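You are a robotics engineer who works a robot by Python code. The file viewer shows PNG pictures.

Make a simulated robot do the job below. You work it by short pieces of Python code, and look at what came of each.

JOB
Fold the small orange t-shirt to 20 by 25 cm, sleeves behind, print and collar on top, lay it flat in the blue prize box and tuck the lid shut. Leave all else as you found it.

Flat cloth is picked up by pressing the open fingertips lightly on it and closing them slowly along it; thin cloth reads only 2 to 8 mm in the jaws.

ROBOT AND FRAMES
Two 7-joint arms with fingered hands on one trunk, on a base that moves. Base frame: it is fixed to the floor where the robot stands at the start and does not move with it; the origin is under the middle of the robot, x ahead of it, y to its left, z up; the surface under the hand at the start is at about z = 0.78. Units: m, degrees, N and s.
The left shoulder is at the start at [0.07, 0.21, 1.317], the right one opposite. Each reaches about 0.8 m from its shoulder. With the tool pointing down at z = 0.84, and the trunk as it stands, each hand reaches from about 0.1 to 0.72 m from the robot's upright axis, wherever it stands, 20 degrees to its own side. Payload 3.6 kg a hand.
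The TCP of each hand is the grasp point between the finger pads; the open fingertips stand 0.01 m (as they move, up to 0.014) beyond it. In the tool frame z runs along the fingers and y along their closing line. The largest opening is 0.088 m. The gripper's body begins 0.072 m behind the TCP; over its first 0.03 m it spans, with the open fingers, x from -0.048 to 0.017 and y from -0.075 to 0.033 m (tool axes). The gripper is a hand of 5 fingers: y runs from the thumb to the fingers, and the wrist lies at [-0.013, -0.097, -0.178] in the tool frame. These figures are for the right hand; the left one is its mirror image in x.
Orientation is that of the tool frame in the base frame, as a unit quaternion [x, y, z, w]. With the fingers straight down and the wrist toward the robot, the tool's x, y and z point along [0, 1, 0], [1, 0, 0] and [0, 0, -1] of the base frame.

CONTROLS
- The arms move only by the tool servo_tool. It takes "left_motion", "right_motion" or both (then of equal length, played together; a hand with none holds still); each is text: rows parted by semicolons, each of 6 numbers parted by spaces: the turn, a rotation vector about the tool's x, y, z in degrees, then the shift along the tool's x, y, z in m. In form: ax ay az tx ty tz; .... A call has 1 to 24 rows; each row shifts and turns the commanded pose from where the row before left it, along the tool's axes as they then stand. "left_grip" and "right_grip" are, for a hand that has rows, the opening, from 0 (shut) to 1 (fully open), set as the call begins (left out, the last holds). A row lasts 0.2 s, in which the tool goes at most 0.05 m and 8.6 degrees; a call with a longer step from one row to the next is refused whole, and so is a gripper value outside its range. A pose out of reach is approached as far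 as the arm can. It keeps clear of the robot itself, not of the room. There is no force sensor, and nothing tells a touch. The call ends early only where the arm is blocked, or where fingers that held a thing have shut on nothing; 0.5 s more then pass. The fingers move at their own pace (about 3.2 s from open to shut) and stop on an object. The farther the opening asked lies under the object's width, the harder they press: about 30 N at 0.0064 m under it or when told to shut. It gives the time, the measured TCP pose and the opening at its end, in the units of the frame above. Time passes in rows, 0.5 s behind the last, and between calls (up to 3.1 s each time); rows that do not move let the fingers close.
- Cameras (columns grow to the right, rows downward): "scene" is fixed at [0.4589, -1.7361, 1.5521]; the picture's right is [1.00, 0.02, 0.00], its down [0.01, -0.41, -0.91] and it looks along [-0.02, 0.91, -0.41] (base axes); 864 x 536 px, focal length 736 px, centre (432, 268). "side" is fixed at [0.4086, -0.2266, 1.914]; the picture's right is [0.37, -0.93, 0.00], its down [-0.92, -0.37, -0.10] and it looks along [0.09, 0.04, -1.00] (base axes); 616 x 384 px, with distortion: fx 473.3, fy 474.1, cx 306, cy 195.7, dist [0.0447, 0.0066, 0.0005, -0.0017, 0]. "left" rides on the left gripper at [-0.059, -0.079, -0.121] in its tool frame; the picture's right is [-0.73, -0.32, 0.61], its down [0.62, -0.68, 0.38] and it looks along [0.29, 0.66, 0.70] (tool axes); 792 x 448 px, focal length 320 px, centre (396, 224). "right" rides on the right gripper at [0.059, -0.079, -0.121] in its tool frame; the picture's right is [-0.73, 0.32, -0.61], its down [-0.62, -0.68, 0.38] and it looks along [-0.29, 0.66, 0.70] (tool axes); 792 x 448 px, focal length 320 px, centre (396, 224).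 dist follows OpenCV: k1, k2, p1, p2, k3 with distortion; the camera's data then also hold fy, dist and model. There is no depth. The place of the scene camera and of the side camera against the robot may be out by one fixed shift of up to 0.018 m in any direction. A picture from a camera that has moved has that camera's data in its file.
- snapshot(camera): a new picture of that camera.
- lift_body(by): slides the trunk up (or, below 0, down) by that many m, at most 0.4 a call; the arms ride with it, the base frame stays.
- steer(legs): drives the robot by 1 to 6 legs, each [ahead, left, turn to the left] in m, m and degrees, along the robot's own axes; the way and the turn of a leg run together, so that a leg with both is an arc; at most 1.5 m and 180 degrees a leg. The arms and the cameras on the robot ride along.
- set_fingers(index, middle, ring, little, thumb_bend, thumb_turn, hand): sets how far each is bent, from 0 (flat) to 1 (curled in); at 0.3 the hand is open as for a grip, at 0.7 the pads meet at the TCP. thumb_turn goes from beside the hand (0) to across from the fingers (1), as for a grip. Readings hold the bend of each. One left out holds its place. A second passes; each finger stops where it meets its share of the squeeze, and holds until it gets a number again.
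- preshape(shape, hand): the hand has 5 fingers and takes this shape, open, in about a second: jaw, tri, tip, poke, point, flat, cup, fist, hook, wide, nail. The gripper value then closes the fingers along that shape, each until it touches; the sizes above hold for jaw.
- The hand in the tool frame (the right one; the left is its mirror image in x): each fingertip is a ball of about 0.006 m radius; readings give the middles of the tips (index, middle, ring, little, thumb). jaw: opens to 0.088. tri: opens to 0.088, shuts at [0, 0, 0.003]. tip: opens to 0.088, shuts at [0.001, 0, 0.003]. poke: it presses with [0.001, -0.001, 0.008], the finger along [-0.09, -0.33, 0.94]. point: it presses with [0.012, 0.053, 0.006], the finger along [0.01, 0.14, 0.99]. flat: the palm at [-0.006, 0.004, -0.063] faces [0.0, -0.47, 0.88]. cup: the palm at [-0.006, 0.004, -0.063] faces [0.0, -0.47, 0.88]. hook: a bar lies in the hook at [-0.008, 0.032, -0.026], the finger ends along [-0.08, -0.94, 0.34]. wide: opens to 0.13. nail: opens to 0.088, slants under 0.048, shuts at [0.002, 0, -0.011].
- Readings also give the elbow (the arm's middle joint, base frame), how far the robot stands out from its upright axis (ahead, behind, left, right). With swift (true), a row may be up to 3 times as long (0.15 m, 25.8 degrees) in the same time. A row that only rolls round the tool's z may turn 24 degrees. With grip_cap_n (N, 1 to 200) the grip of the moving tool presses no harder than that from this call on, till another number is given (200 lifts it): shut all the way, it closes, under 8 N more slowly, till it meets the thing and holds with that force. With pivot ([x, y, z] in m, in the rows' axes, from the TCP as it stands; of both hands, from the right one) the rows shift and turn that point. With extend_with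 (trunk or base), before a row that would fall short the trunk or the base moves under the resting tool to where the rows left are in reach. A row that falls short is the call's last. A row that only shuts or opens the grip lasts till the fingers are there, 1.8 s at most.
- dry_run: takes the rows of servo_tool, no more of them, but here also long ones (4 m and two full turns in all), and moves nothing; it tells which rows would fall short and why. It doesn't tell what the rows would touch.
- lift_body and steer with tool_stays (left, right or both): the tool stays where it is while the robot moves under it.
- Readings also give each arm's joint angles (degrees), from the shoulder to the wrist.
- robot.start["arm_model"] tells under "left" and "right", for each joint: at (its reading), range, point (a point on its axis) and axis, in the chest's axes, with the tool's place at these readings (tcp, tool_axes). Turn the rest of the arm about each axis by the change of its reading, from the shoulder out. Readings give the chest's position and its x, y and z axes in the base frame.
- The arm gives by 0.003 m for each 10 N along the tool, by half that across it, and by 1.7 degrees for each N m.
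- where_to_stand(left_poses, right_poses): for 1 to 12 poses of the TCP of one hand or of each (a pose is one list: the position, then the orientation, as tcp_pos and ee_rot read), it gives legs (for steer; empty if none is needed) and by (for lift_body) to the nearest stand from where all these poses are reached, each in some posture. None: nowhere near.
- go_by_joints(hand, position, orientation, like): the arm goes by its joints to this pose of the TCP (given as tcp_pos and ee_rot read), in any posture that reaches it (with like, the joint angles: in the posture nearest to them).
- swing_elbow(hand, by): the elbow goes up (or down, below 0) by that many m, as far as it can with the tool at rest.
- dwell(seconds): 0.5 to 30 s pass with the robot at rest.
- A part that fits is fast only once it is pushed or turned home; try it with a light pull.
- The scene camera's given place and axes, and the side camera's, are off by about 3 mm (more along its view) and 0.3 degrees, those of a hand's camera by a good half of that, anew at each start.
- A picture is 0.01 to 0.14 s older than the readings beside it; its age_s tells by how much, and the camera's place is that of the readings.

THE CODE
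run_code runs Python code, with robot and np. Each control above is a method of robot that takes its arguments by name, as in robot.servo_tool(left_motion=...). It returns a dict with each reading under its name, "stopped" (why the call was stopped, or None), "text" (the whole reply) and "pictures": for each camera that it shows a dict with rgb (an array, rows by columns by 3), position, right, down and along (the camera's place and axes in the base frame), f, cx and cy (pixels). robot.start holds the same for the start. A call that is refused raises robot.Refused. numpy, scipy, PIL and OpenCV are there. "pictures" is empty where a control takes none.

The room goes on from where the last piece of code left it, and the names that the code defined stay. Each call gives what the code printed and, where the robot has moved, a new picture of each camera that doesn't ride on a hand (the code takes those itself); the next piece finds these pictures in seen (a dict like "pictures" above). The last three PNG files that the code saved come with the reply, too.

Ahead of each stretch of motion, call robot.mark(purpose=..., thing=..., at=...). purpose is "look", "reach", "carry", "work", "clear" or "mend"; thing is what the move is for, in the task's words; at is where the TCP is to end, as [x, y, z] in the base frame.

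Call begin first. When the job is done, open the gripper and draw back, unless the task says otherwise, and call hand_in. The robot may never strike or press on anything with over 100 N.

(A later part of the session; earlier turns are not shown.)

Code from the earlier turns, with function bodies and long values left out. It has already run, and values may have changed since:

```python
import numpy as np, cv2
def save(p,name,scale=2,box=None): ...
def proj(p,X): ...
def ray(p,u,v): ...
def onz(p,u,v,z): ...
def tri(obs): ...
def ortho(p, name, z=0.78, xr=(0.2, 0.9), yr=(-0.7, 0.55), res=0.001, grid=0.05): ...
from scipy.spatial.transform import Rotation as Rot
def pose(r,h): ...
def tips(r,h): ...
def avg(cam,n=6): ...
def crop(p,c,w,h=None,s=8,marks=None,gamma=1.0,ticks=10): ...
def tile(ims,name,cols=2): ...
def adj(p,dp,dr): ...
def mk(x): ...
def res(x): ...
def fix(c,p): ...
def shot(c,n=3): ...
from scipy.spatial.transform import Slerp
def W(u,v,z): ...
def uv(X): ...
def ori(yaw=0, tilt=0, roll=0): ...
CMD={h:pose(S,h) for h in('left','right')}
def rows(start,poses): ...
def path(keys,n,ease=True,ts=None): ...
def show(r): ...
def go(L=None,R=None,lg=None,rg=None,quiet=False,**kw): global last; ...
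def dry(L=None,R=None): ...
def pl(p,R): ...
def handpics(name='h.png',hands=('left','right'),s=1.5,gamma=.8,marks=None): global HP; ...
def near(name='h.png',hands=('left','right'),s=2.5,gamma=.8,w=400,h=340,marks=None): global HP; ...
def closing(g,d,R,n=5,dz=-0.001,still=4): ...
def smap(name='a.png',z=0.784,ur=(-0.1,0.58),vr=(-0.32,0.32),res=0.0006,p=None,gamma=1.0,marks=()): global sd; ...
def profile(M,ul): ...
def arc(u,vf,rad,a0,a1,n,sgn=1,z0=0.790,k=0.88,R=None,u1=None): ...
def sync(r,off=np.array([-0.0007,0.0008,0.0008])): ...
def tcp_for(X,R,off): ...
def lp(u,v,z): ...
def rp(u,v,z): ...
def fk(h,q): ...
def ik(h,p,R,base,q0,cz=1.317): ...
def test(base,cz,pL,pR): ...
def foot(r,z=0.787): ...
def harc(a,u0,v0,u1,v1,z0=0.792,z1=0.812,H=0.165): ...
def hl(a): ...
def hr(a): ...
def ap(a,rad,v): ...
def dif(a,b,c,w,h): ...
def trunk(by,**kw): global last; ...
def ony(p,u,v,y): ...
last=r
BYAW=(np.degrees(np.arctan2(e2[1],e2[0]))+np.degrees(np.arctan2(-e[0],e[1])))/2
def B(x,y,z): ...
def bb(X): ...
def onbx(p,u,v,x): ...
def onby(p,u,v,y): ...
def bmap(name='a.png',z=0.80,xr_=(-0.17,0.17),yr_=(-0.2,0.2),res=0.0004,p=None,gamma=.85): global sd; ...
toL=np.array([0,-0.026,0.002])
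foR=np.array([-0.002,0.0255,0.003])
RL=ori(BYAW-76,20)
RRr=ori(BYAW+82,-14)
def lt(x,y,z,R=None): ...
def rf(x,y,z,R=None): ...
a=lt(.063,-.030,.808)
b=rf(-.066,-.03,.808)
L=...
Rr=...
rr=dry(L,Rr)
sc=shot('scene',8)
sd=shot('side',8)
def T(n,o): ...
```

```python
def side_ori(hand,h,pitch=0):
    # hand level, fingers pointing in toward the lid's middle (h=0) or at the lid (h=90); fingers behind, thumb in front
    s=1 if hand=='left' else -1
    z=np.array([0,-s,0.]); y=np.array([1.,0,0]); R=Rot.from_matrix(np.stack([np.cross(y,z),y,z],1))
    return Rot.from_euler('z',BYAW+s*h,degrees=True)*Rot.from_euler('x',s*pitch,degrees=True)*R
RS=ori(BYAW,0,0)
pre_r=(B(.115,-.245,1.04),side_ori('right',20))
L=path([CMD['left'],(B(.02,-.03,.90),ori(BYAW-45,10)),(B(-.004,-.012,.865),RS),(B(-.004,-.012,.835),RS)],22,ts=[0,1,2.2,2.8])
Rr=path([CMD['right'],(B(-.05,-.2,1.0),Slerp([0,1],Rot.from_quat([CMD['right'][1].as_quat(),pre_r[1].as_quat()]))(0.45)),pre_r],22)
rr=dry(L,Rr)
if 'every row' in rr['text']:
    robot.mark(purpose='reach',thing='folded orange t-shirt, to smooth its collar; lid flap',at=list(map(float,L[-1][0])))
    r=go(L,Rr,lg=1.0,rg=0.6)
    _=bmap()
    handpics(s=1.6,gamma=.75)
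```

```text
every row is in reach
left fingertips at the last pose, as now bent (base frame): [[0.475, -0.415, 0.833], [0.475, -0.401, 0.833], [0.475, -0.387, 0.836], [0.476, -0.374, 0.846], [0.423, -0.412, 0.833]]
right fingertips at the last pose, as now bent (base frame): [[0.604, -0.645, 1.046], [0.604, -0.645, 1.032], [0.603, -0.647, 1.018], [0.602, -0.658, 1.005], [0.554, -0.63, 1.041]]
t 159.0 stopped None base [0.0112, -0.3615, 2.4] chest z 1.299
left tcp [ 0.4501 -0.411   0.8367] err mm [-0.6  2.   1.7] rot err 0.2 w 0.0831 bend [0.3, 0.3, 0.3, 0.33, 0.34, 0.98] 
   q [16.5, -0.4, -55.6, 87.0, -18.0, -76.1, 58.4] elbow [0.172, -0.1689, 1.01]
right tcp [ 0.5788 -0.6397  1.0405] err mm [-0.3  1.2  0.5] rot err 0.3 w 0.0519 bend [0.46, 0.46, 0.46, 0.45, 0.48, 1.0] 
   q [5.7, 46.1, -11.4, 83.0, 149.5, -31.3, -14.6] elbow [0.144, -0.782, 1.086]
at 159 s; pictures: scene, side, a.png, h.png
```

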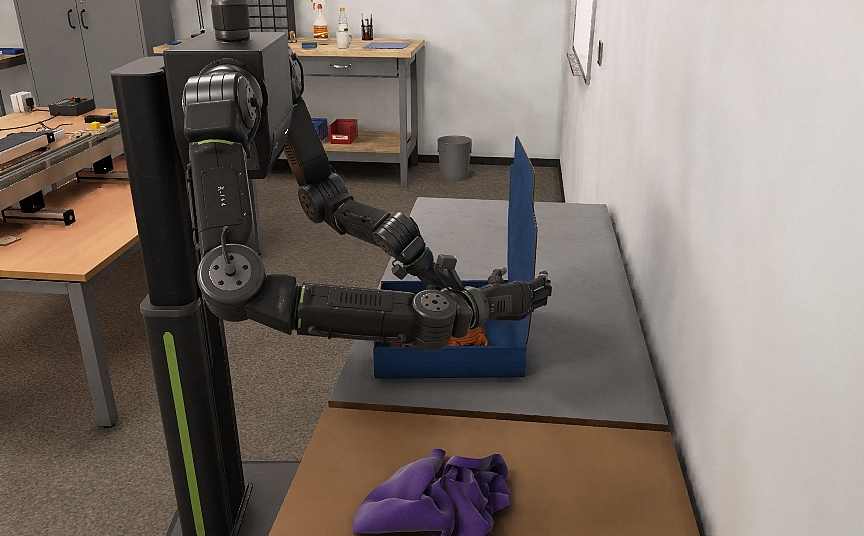

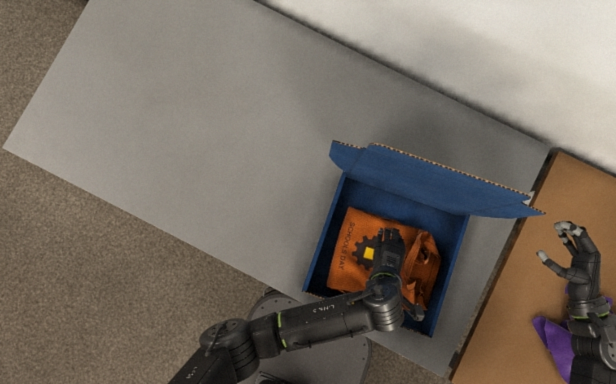

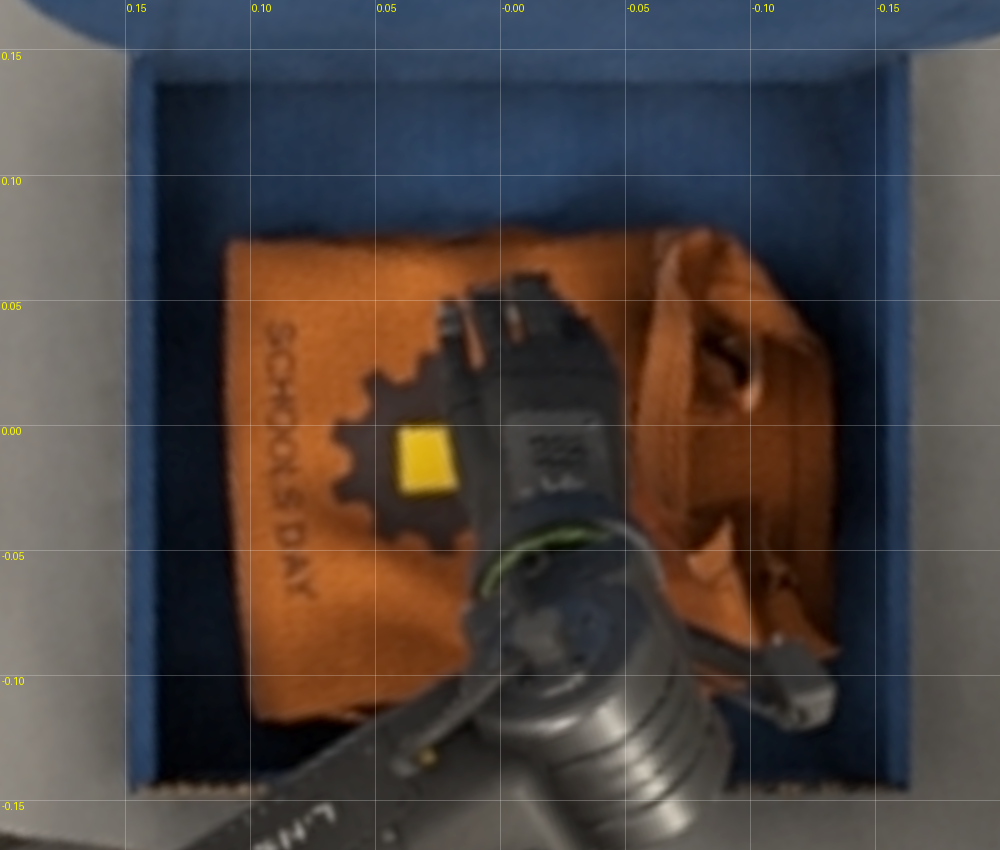

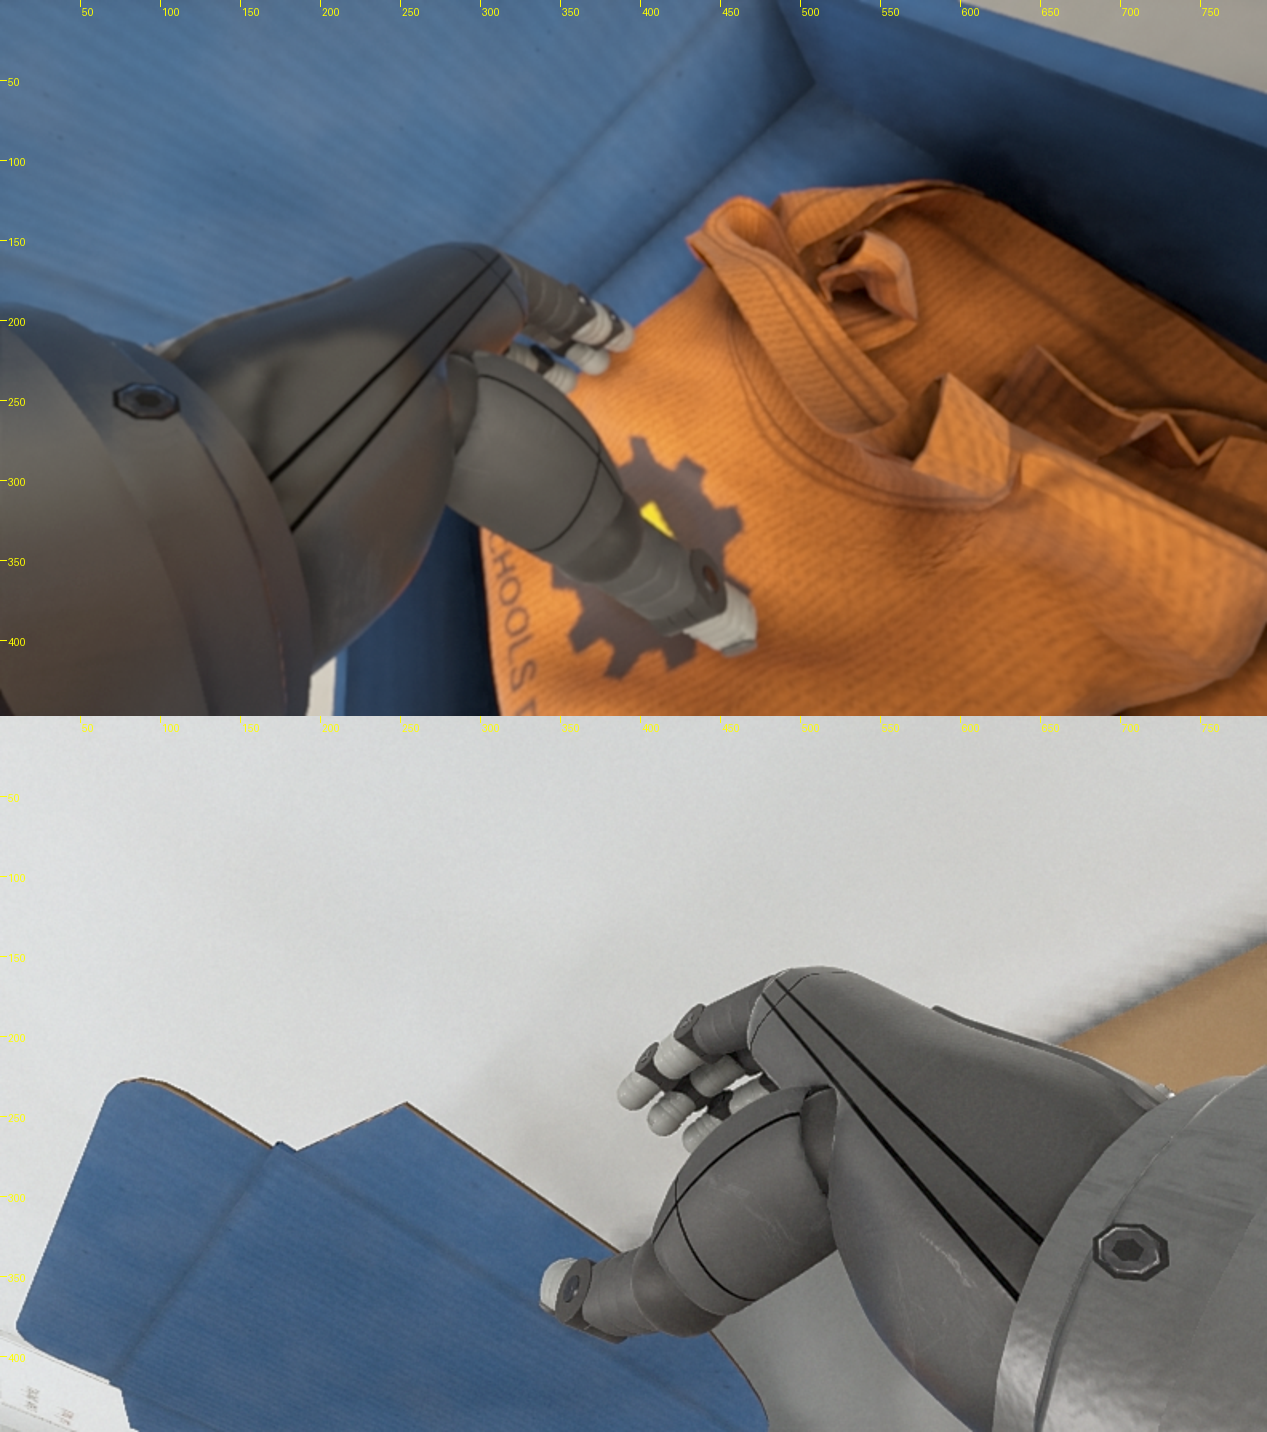

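```python
bmap('a.png',0.82)
handpics('h.png',('left','right'))
sc=shot('scene',5)
crop(sc,proj(sc,[B(0,0,0.9)])[0],300,260,s=4,ticks=20).save('b.png')
```

```text
at 159 s; pictures: a.png, h.png, b.png
```

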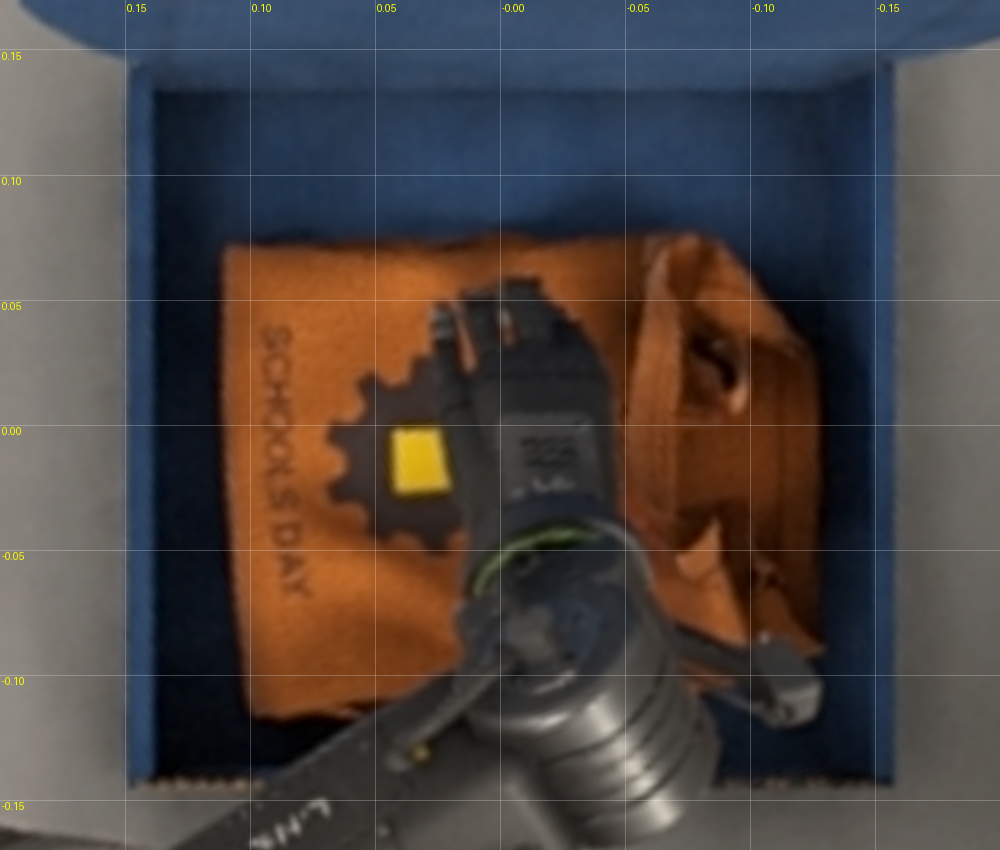

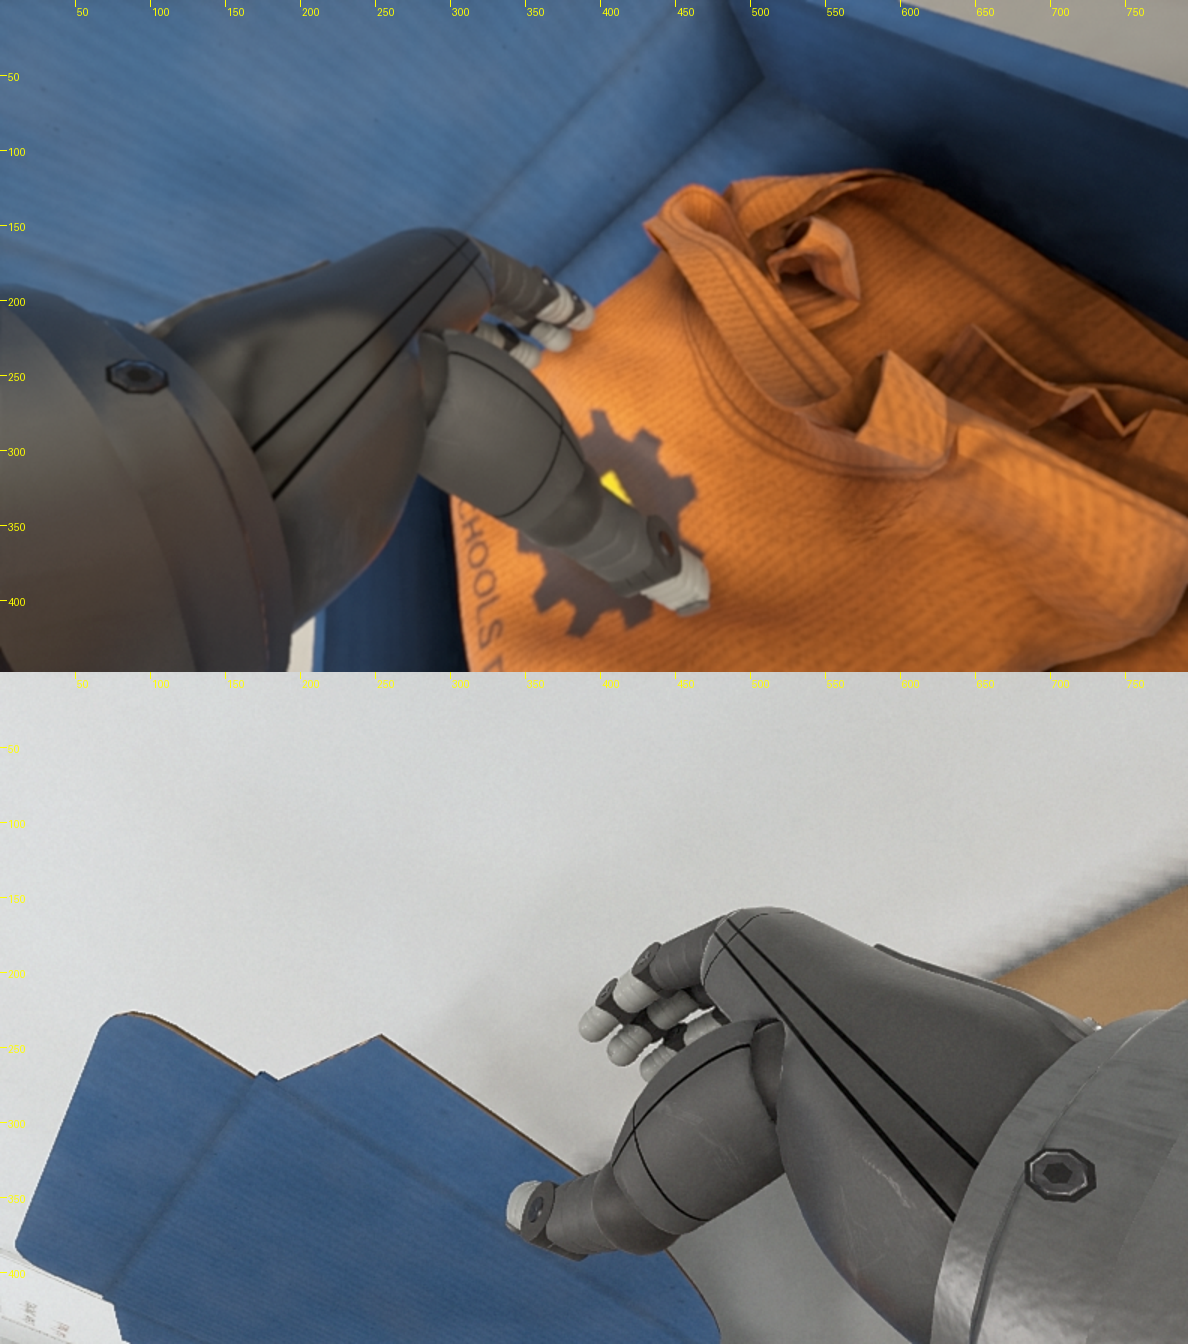

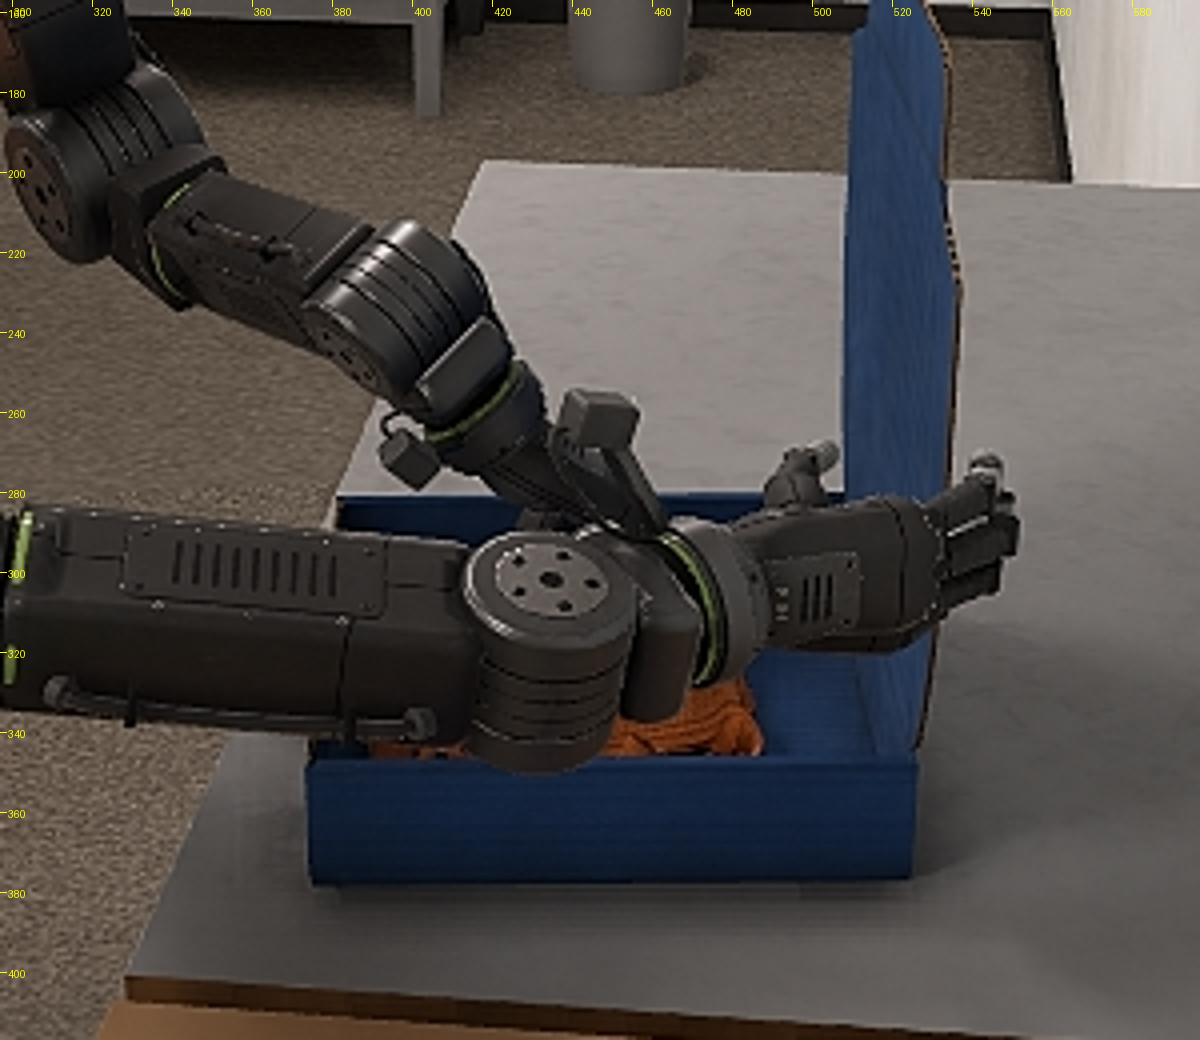

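```python
RS=ori(BYAW,0,0)
p0=CMD['left'][0]; print(bb(p0))
L=path([(p0,RS),(B(0.004,-0.028,0.811),RS),(B(0.006,-0.06,0.808),RS),(B(0.006,-0.09,0.806),RS),(B(0.006,-0.114,0.805),RS)],14,ts=[0,1.2,2.4,3.6,4.8])
r=dry(L)
if 'every row' in r['text']:
    robot.mark(purpose='work',thing='collar end of the orange t-shirt (smooth it flat)',at=L[-1][0].tolist())
    go(L,lg=1.0)
    bmap('a.png',0.81); handpics('h.png',('left',))
```

```text
[-0.004 -0.012  0.835]
every row is in reach
left fingertips at the last pose, as now bent (base frame): [[0.514, -0.515, 0.804], [0.514, -0.501, 0.803], [0.513, -0.487, 0.805], [0.509, -0.474, 0.821], [0.414, -0.514, 0.805]]
t 163.1 stopped None base [0.0112, -0.3615, 2.4] chest z 1.2989
left tcp [ 0.464  -0.5128  0.8058] err mm [-0.9  1.7  0.8] rot err 0.2 w 0.0828 bend [0.3, 0.3, 0.3, 0.31, 0.34, 0.97] 
   q [43.0, -14.8, -92.0, 54.0, 6.6, -68.9, 89.7] elbow [0.269, -0.246, 1.087]
right tcp [ 0.5786 -0.64    1.0406] err mm [-0.5  0.9  0.6] rot err 0.3 w 0.0519 bend [0.46, 0.46, 0.46, 0.45, 0.48, 1.0] 
   q [5.5, 46.2, -11.4, 83.2, 149.6, -31.1, -14.6] elbow [0.143, -0.783, 1.086]
at 163 s; pictures: scene, side, a.png, h.png
```

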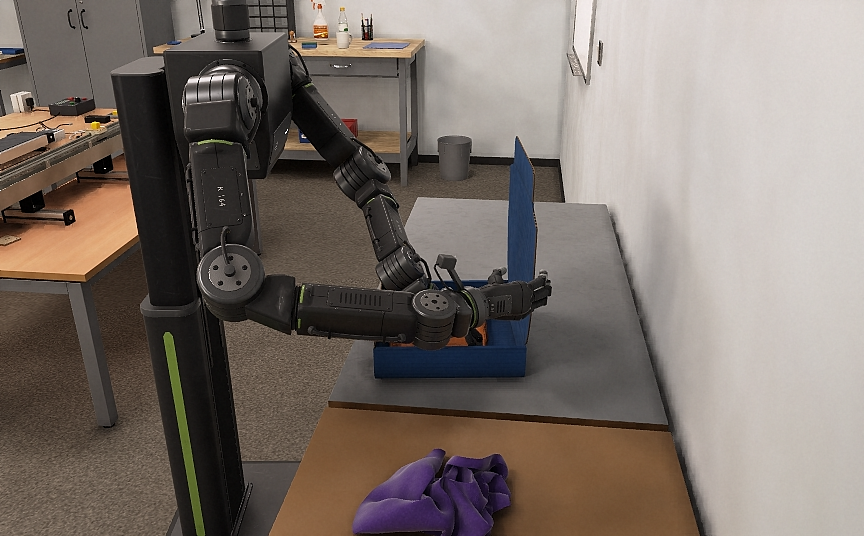

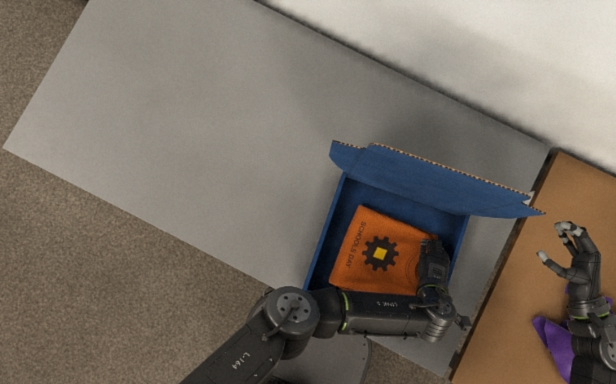

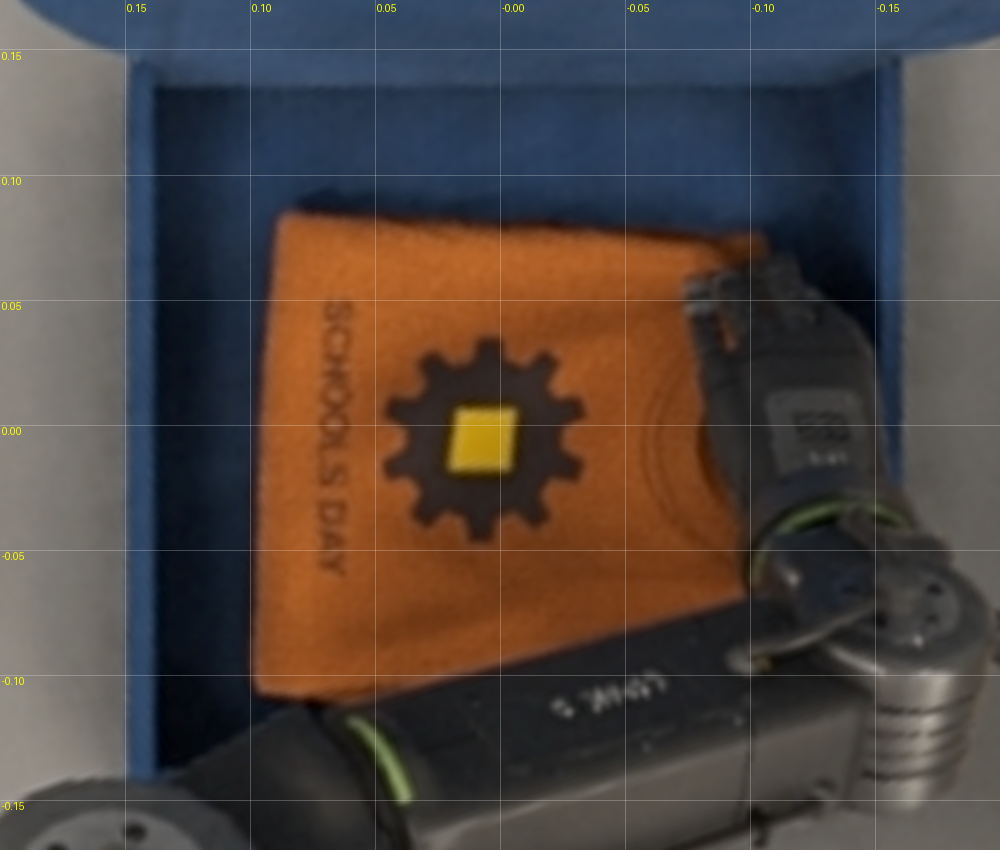

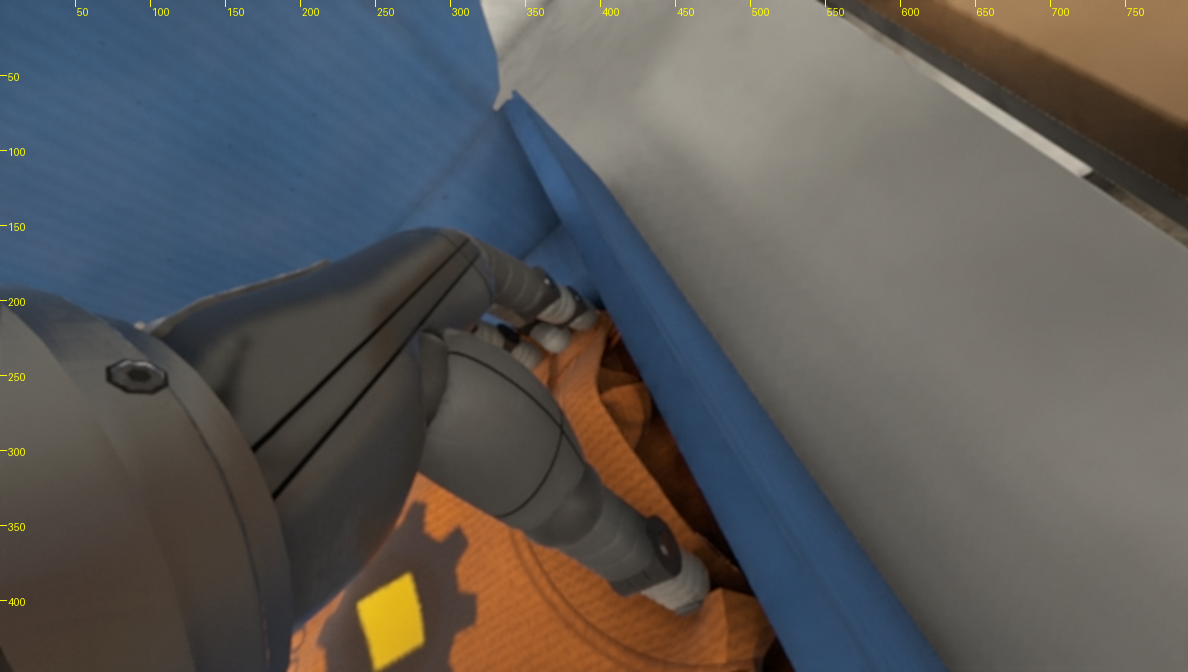

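```python
p0=CMD['left'][0]
L=path([(p0,RS),(B(0.006,-0.112,0.835),RS),(B(0.002,-0.06,0.86),RS),(B(-0.008,0.045,0.85),RS)],12)
r=dry(L)
if 'every row' in r['text']:
    robot.mark(purpose='reach',thing='fold end of the orange t-shirt (to centre it in the box)',at=L[-1][0].tolist())
    go(L)
    bmap('a.png',0.80); handpics('h.png',('left',))
```

```text
every row is in reach
left fingertips at the last pose, as now bent (base frame): [[0.493, -0.357, 0.849], [0.493, -0.343, 0.848], [0.493, -0.329, 0.85], [0.49, -0.316, 0.867], [0.394, -0.356, 0.85]]
t 166.0 stopped None base [0.0112, -0.3615, 2.4] chest z 1.299
left tcp [ 0.443  -0.3544  0.8517] err mm [-1.4  1.8  1.7] rot err 0.1 w 0.0826 bend [0.3, 0.3, 0.3, 0.3, 0.34, 0.97] 
   q [51.4, 18.7, -97.8, 99.1, 11.9, -79.0, 95.4] elbow [0.297, -0.067, 1.109]
right tcp [ 0.5784 -0.6397  1.0409] err mm [-0.7  1.2  0.9] rot err 0.3 w 0.0519 bend [0.46, 0.46, 0.46, 0.45, 0.48, 1.0] 
   q [5.5, 46.2, -11.3, 83.1, 149.6, -31.3, -14.6] elbow [0.143, -0.783, 1.087]
at 166 s; pictures: scene, side, a.png, h.png
```

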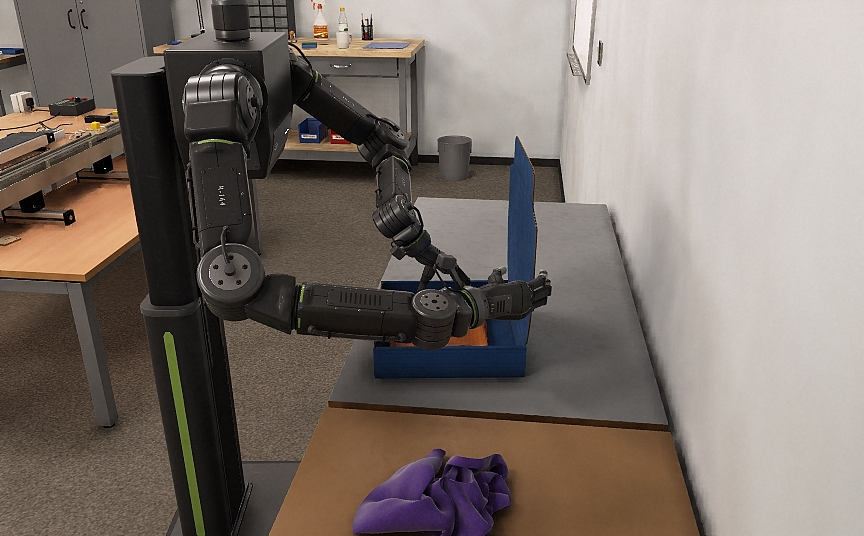

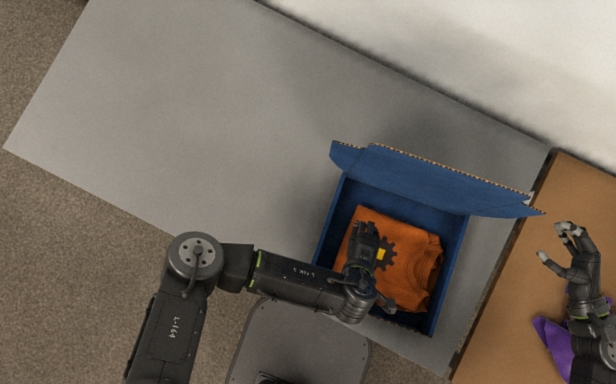

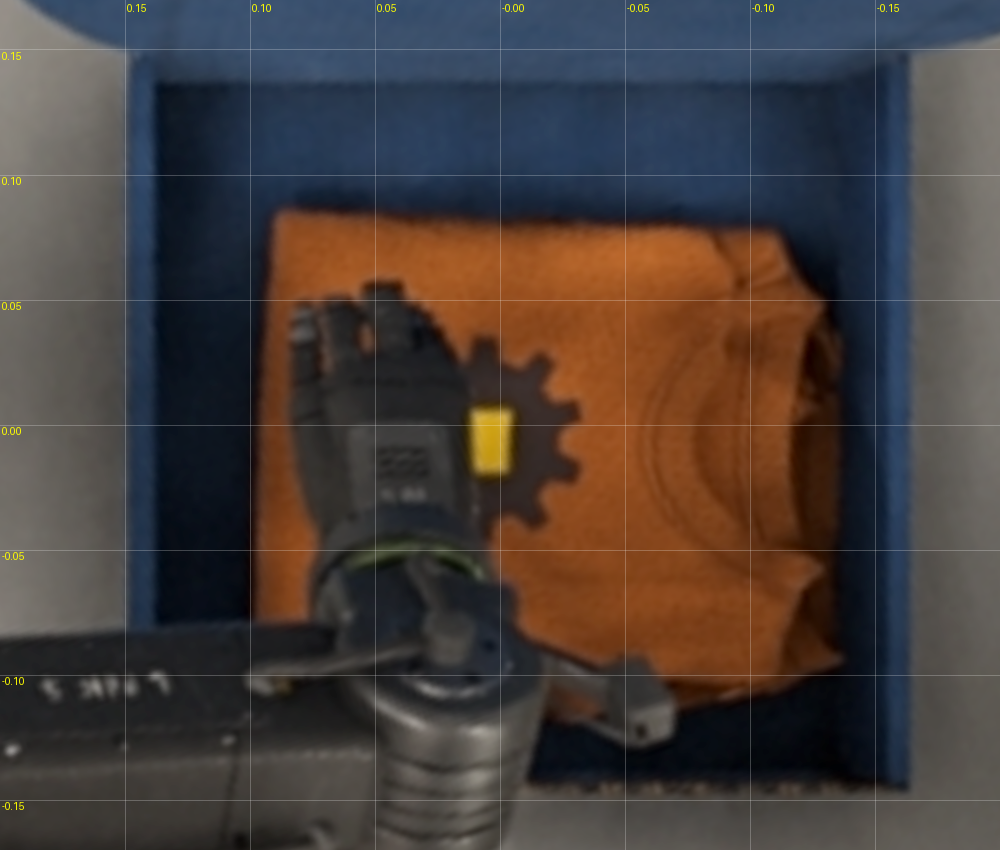

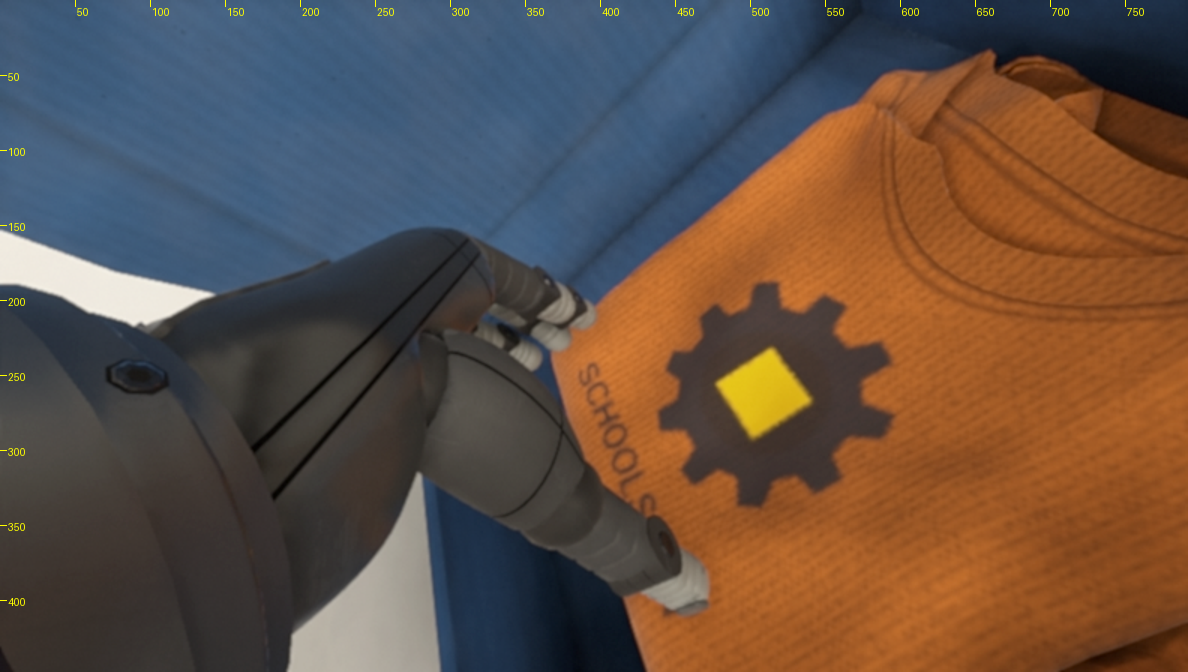

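```python
pl_=HP['left']
tile([crop(pl_,(600,170),384,340,s=3,gamma=.7,ticks=20),crop(sd,(397,260),130,115,s=8.8,gamma=.7,ticks=10)],'a.png',cols=2)
```

```text
at 166 s; pictures: none, as the robot has not moved
```

```python
tile([crop(pl_,(560,200),460,400,s=2.5,gamma=.7,ticks=20),crop(sd,(397,260),130,115,s=8.7,gamma=.7,ticks=10)],'c.png',cols=2)
```

```text
at 166 s; pictures: none, as the robot has not moved
```

View c.png

```text
The path c.png is not an absolute path, it should start with `/`. Maybe you meant /c.png?
```

```python
import os
print(os.getcwd(), [f for f in os.listdir('.') if f.endswith('png')][:20])
crop(pl_,(560,200),460,400,s=2.5,gamma=.7,ticks=20).save('d.png')
crop(sd,(397,260),130,115,s=8.7,gamma=.7,ticks=10).save('e.png')
```

```text
/workdir/runs/start0 ['a.png', 'h0.png', 'c.png', 's.png', 'h.png', 'scene.png', 'o1.png', 'left.png', 'o2.png', 'side.png', 'b.png', 'right.png']
at 166 s; pictures: d.png, e.png
```

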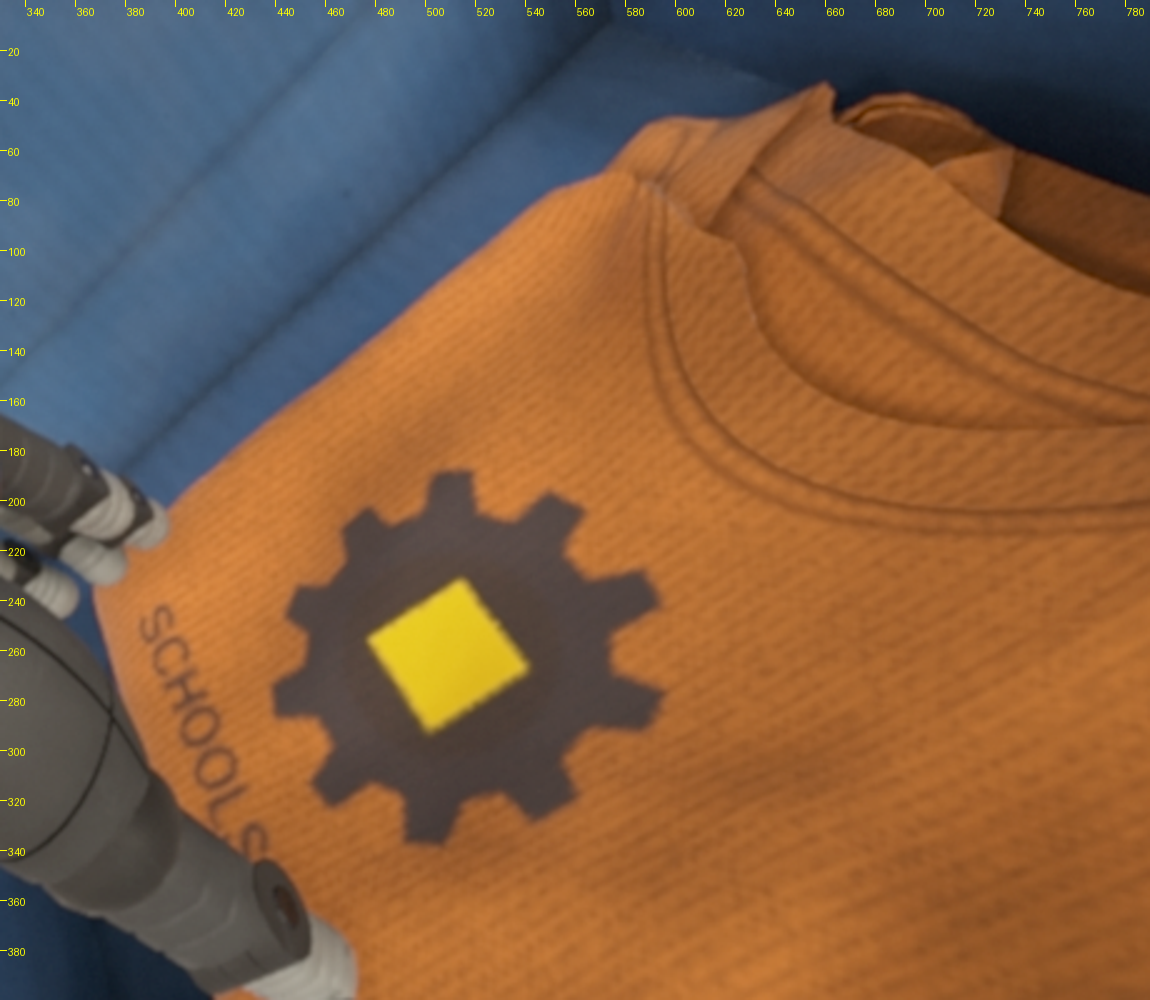

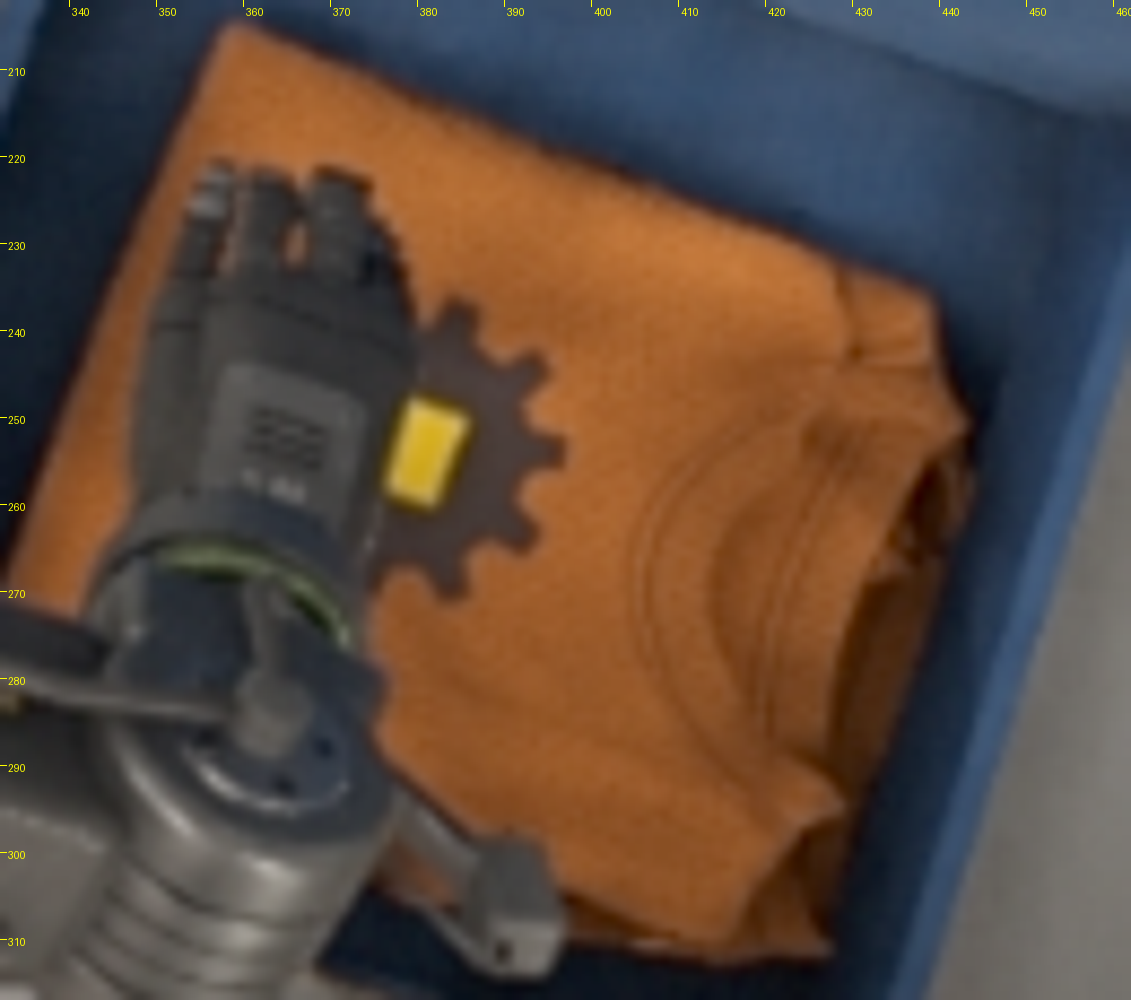

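```python
def dl(x,y): return (pl_,330+x/2.5,0+y/2.5)
def ds(x,y): return (sd,332+x/8.7,202+y/8.7)
T('sq far-right',[dl(463,577),ds(470,415)])
T('sq near-right',[dl(530,668),ds(436,508)])
T('tooth far',[dl(452,470),ds(462,302)])
T('tooth r',[dl(652,588),ds(565,452)])
T('tooth r2',[dl(655,710),ds(533,545)])
T('fold far corner',[dl(95,590),ds(228,22)])
T('collar tip far',[dl(828,82),ds(968,425)])
T('far shoulder',[dl(660,118),ds(930,295)])
T('crumple',[dl(1015,146),ds(905,570)])
T('hem bump',[dl(905,95),ds(968,465)])
print(bb(pl_['position']))
for x,y in [(610,25),(780,85),(1149,195)]:
    print(bb(onz(*dl(x,y),0.784)).round(3),bb(onz(*dl(x,y),0.80)).round(3))
```

```text
sq far-right [ 0.007 -0.004  0.802] [[0.0, -0.1], [-0.0, -0.0]]
sq near-right [-0.019 -0.003  0.803] [[0.1, -0.2], [-0.1, -0.0]]
tooth far [ 0.038 -0.007  0.789] [[-12.1, 14.8], [5.1, 0.8]]
tooth r [ 0.009 -0.041  0.734] [[2.6, -2.9], [-1.1, -0.2]]
tooth r2 [-0.024 -0.026  0.774] [[7.8, -18.6], [-4.6, 0.8]]
fold far corner [0.086 0.09  0.798] [[-0.1, 0.1], [0.0, -0.0]]
collar tip far [ 0.049 -0.128  0.805] [[1.6, -0.9], [-0.2, -0.2]]
far shoulder [ 0.078 -0.11   0.8  ] [[-0.0, -0.0], [-0.0, -0.0]]
crumple [ 0.006 -0.123  0.811] [[-0.7, 0.2], [0.0, 0.1]]
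hem bump [ 0.039 -0.134  0.799] [[-1.0, 0.5], [0.1, 0.1]]
[-0.0875343  -0.01007802  0.97107834]
[ 0.137 -0.137  0.784] [ 0.118 -0.127  0.8  ]
[ 0.075 -0.138  0.784] [ 0.061 -0.127  0.8  ]
[-0.003 -0.141  0.784] [-0.01 -0.13  0.8 ]
at 166 s; pictures: none, as the robot has not moved
```

```python
p0=CMD['left'][0]
L=path([(p0,RS),(B(-0.010,0.064,0.82),RS),(B(-0.010,0.066,0.7995),RS)],7,ts=[0,1,2])
L+=path([(L[-1][0],RS),(B(-0.010,0.080,0.7995),RS)],5)
r=dry(L)
if 'every row' in r['text']:
    robot.mark(purpose='work',thing='fold end of the orange t-shirt (draw it to the middle of the box)',at=B(-0.01,0.09,0.80).tolist())
    go(L)
    print(np.array([bb(x) for x in tips(last,'left')]).round(4))
    bmap('a.png',0.80); handpics('h.png',('left',))
```

```text
every row is in reach
left fingertips at the last pose, as now bent (base frame): [[0.489, -0.322, 0.799], [0.49, -0.308, 0.798], [0.489, -0.294, 0.8], [0.487, -0.281, 0.817], [0.39, -0.321, 0.8]]
t 168.7 stopped None base [0.0112, -0.3615, 2.4] chest z 1.3003
left tcp [ 0.4397 -0.3196  0.8017] err mm [-1.3  1.7  2.2] rot err 0.1 w 0.0877 bend [0.3, 0.3, 0.3, 0.3, 0.3, 0.97] 
   q [47.5, 22.3, -100.2, 94.1, 6.8, -70.6, 97.3] elbow [0.279, -0.049, 1.098]
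right tcp [ 0.5785 -0.64    1.0407] err mm [-0.6  0.9  0.7] rot err 0.3 w 0.0519 bend [0.46, 0.46, 0.46, 0.45, 0.48, 1.0] 
   q [5.6, 46.0, -11.3, 82.8, 149.6, -31.4, -14.8] elbow [0.143, -0.782, 1.087]
[[ 0.0376  0.0764  0.7991]
 [ 0.0389  0.0905  0.7989]
 [ 0.0385  0.1051  0.8007]
 [ 0.0364  0.1183  0.8176]
 [-0.061   0.0813  0.8004]]
at 169 s; pictures: scene, side, a.png, h.png
```

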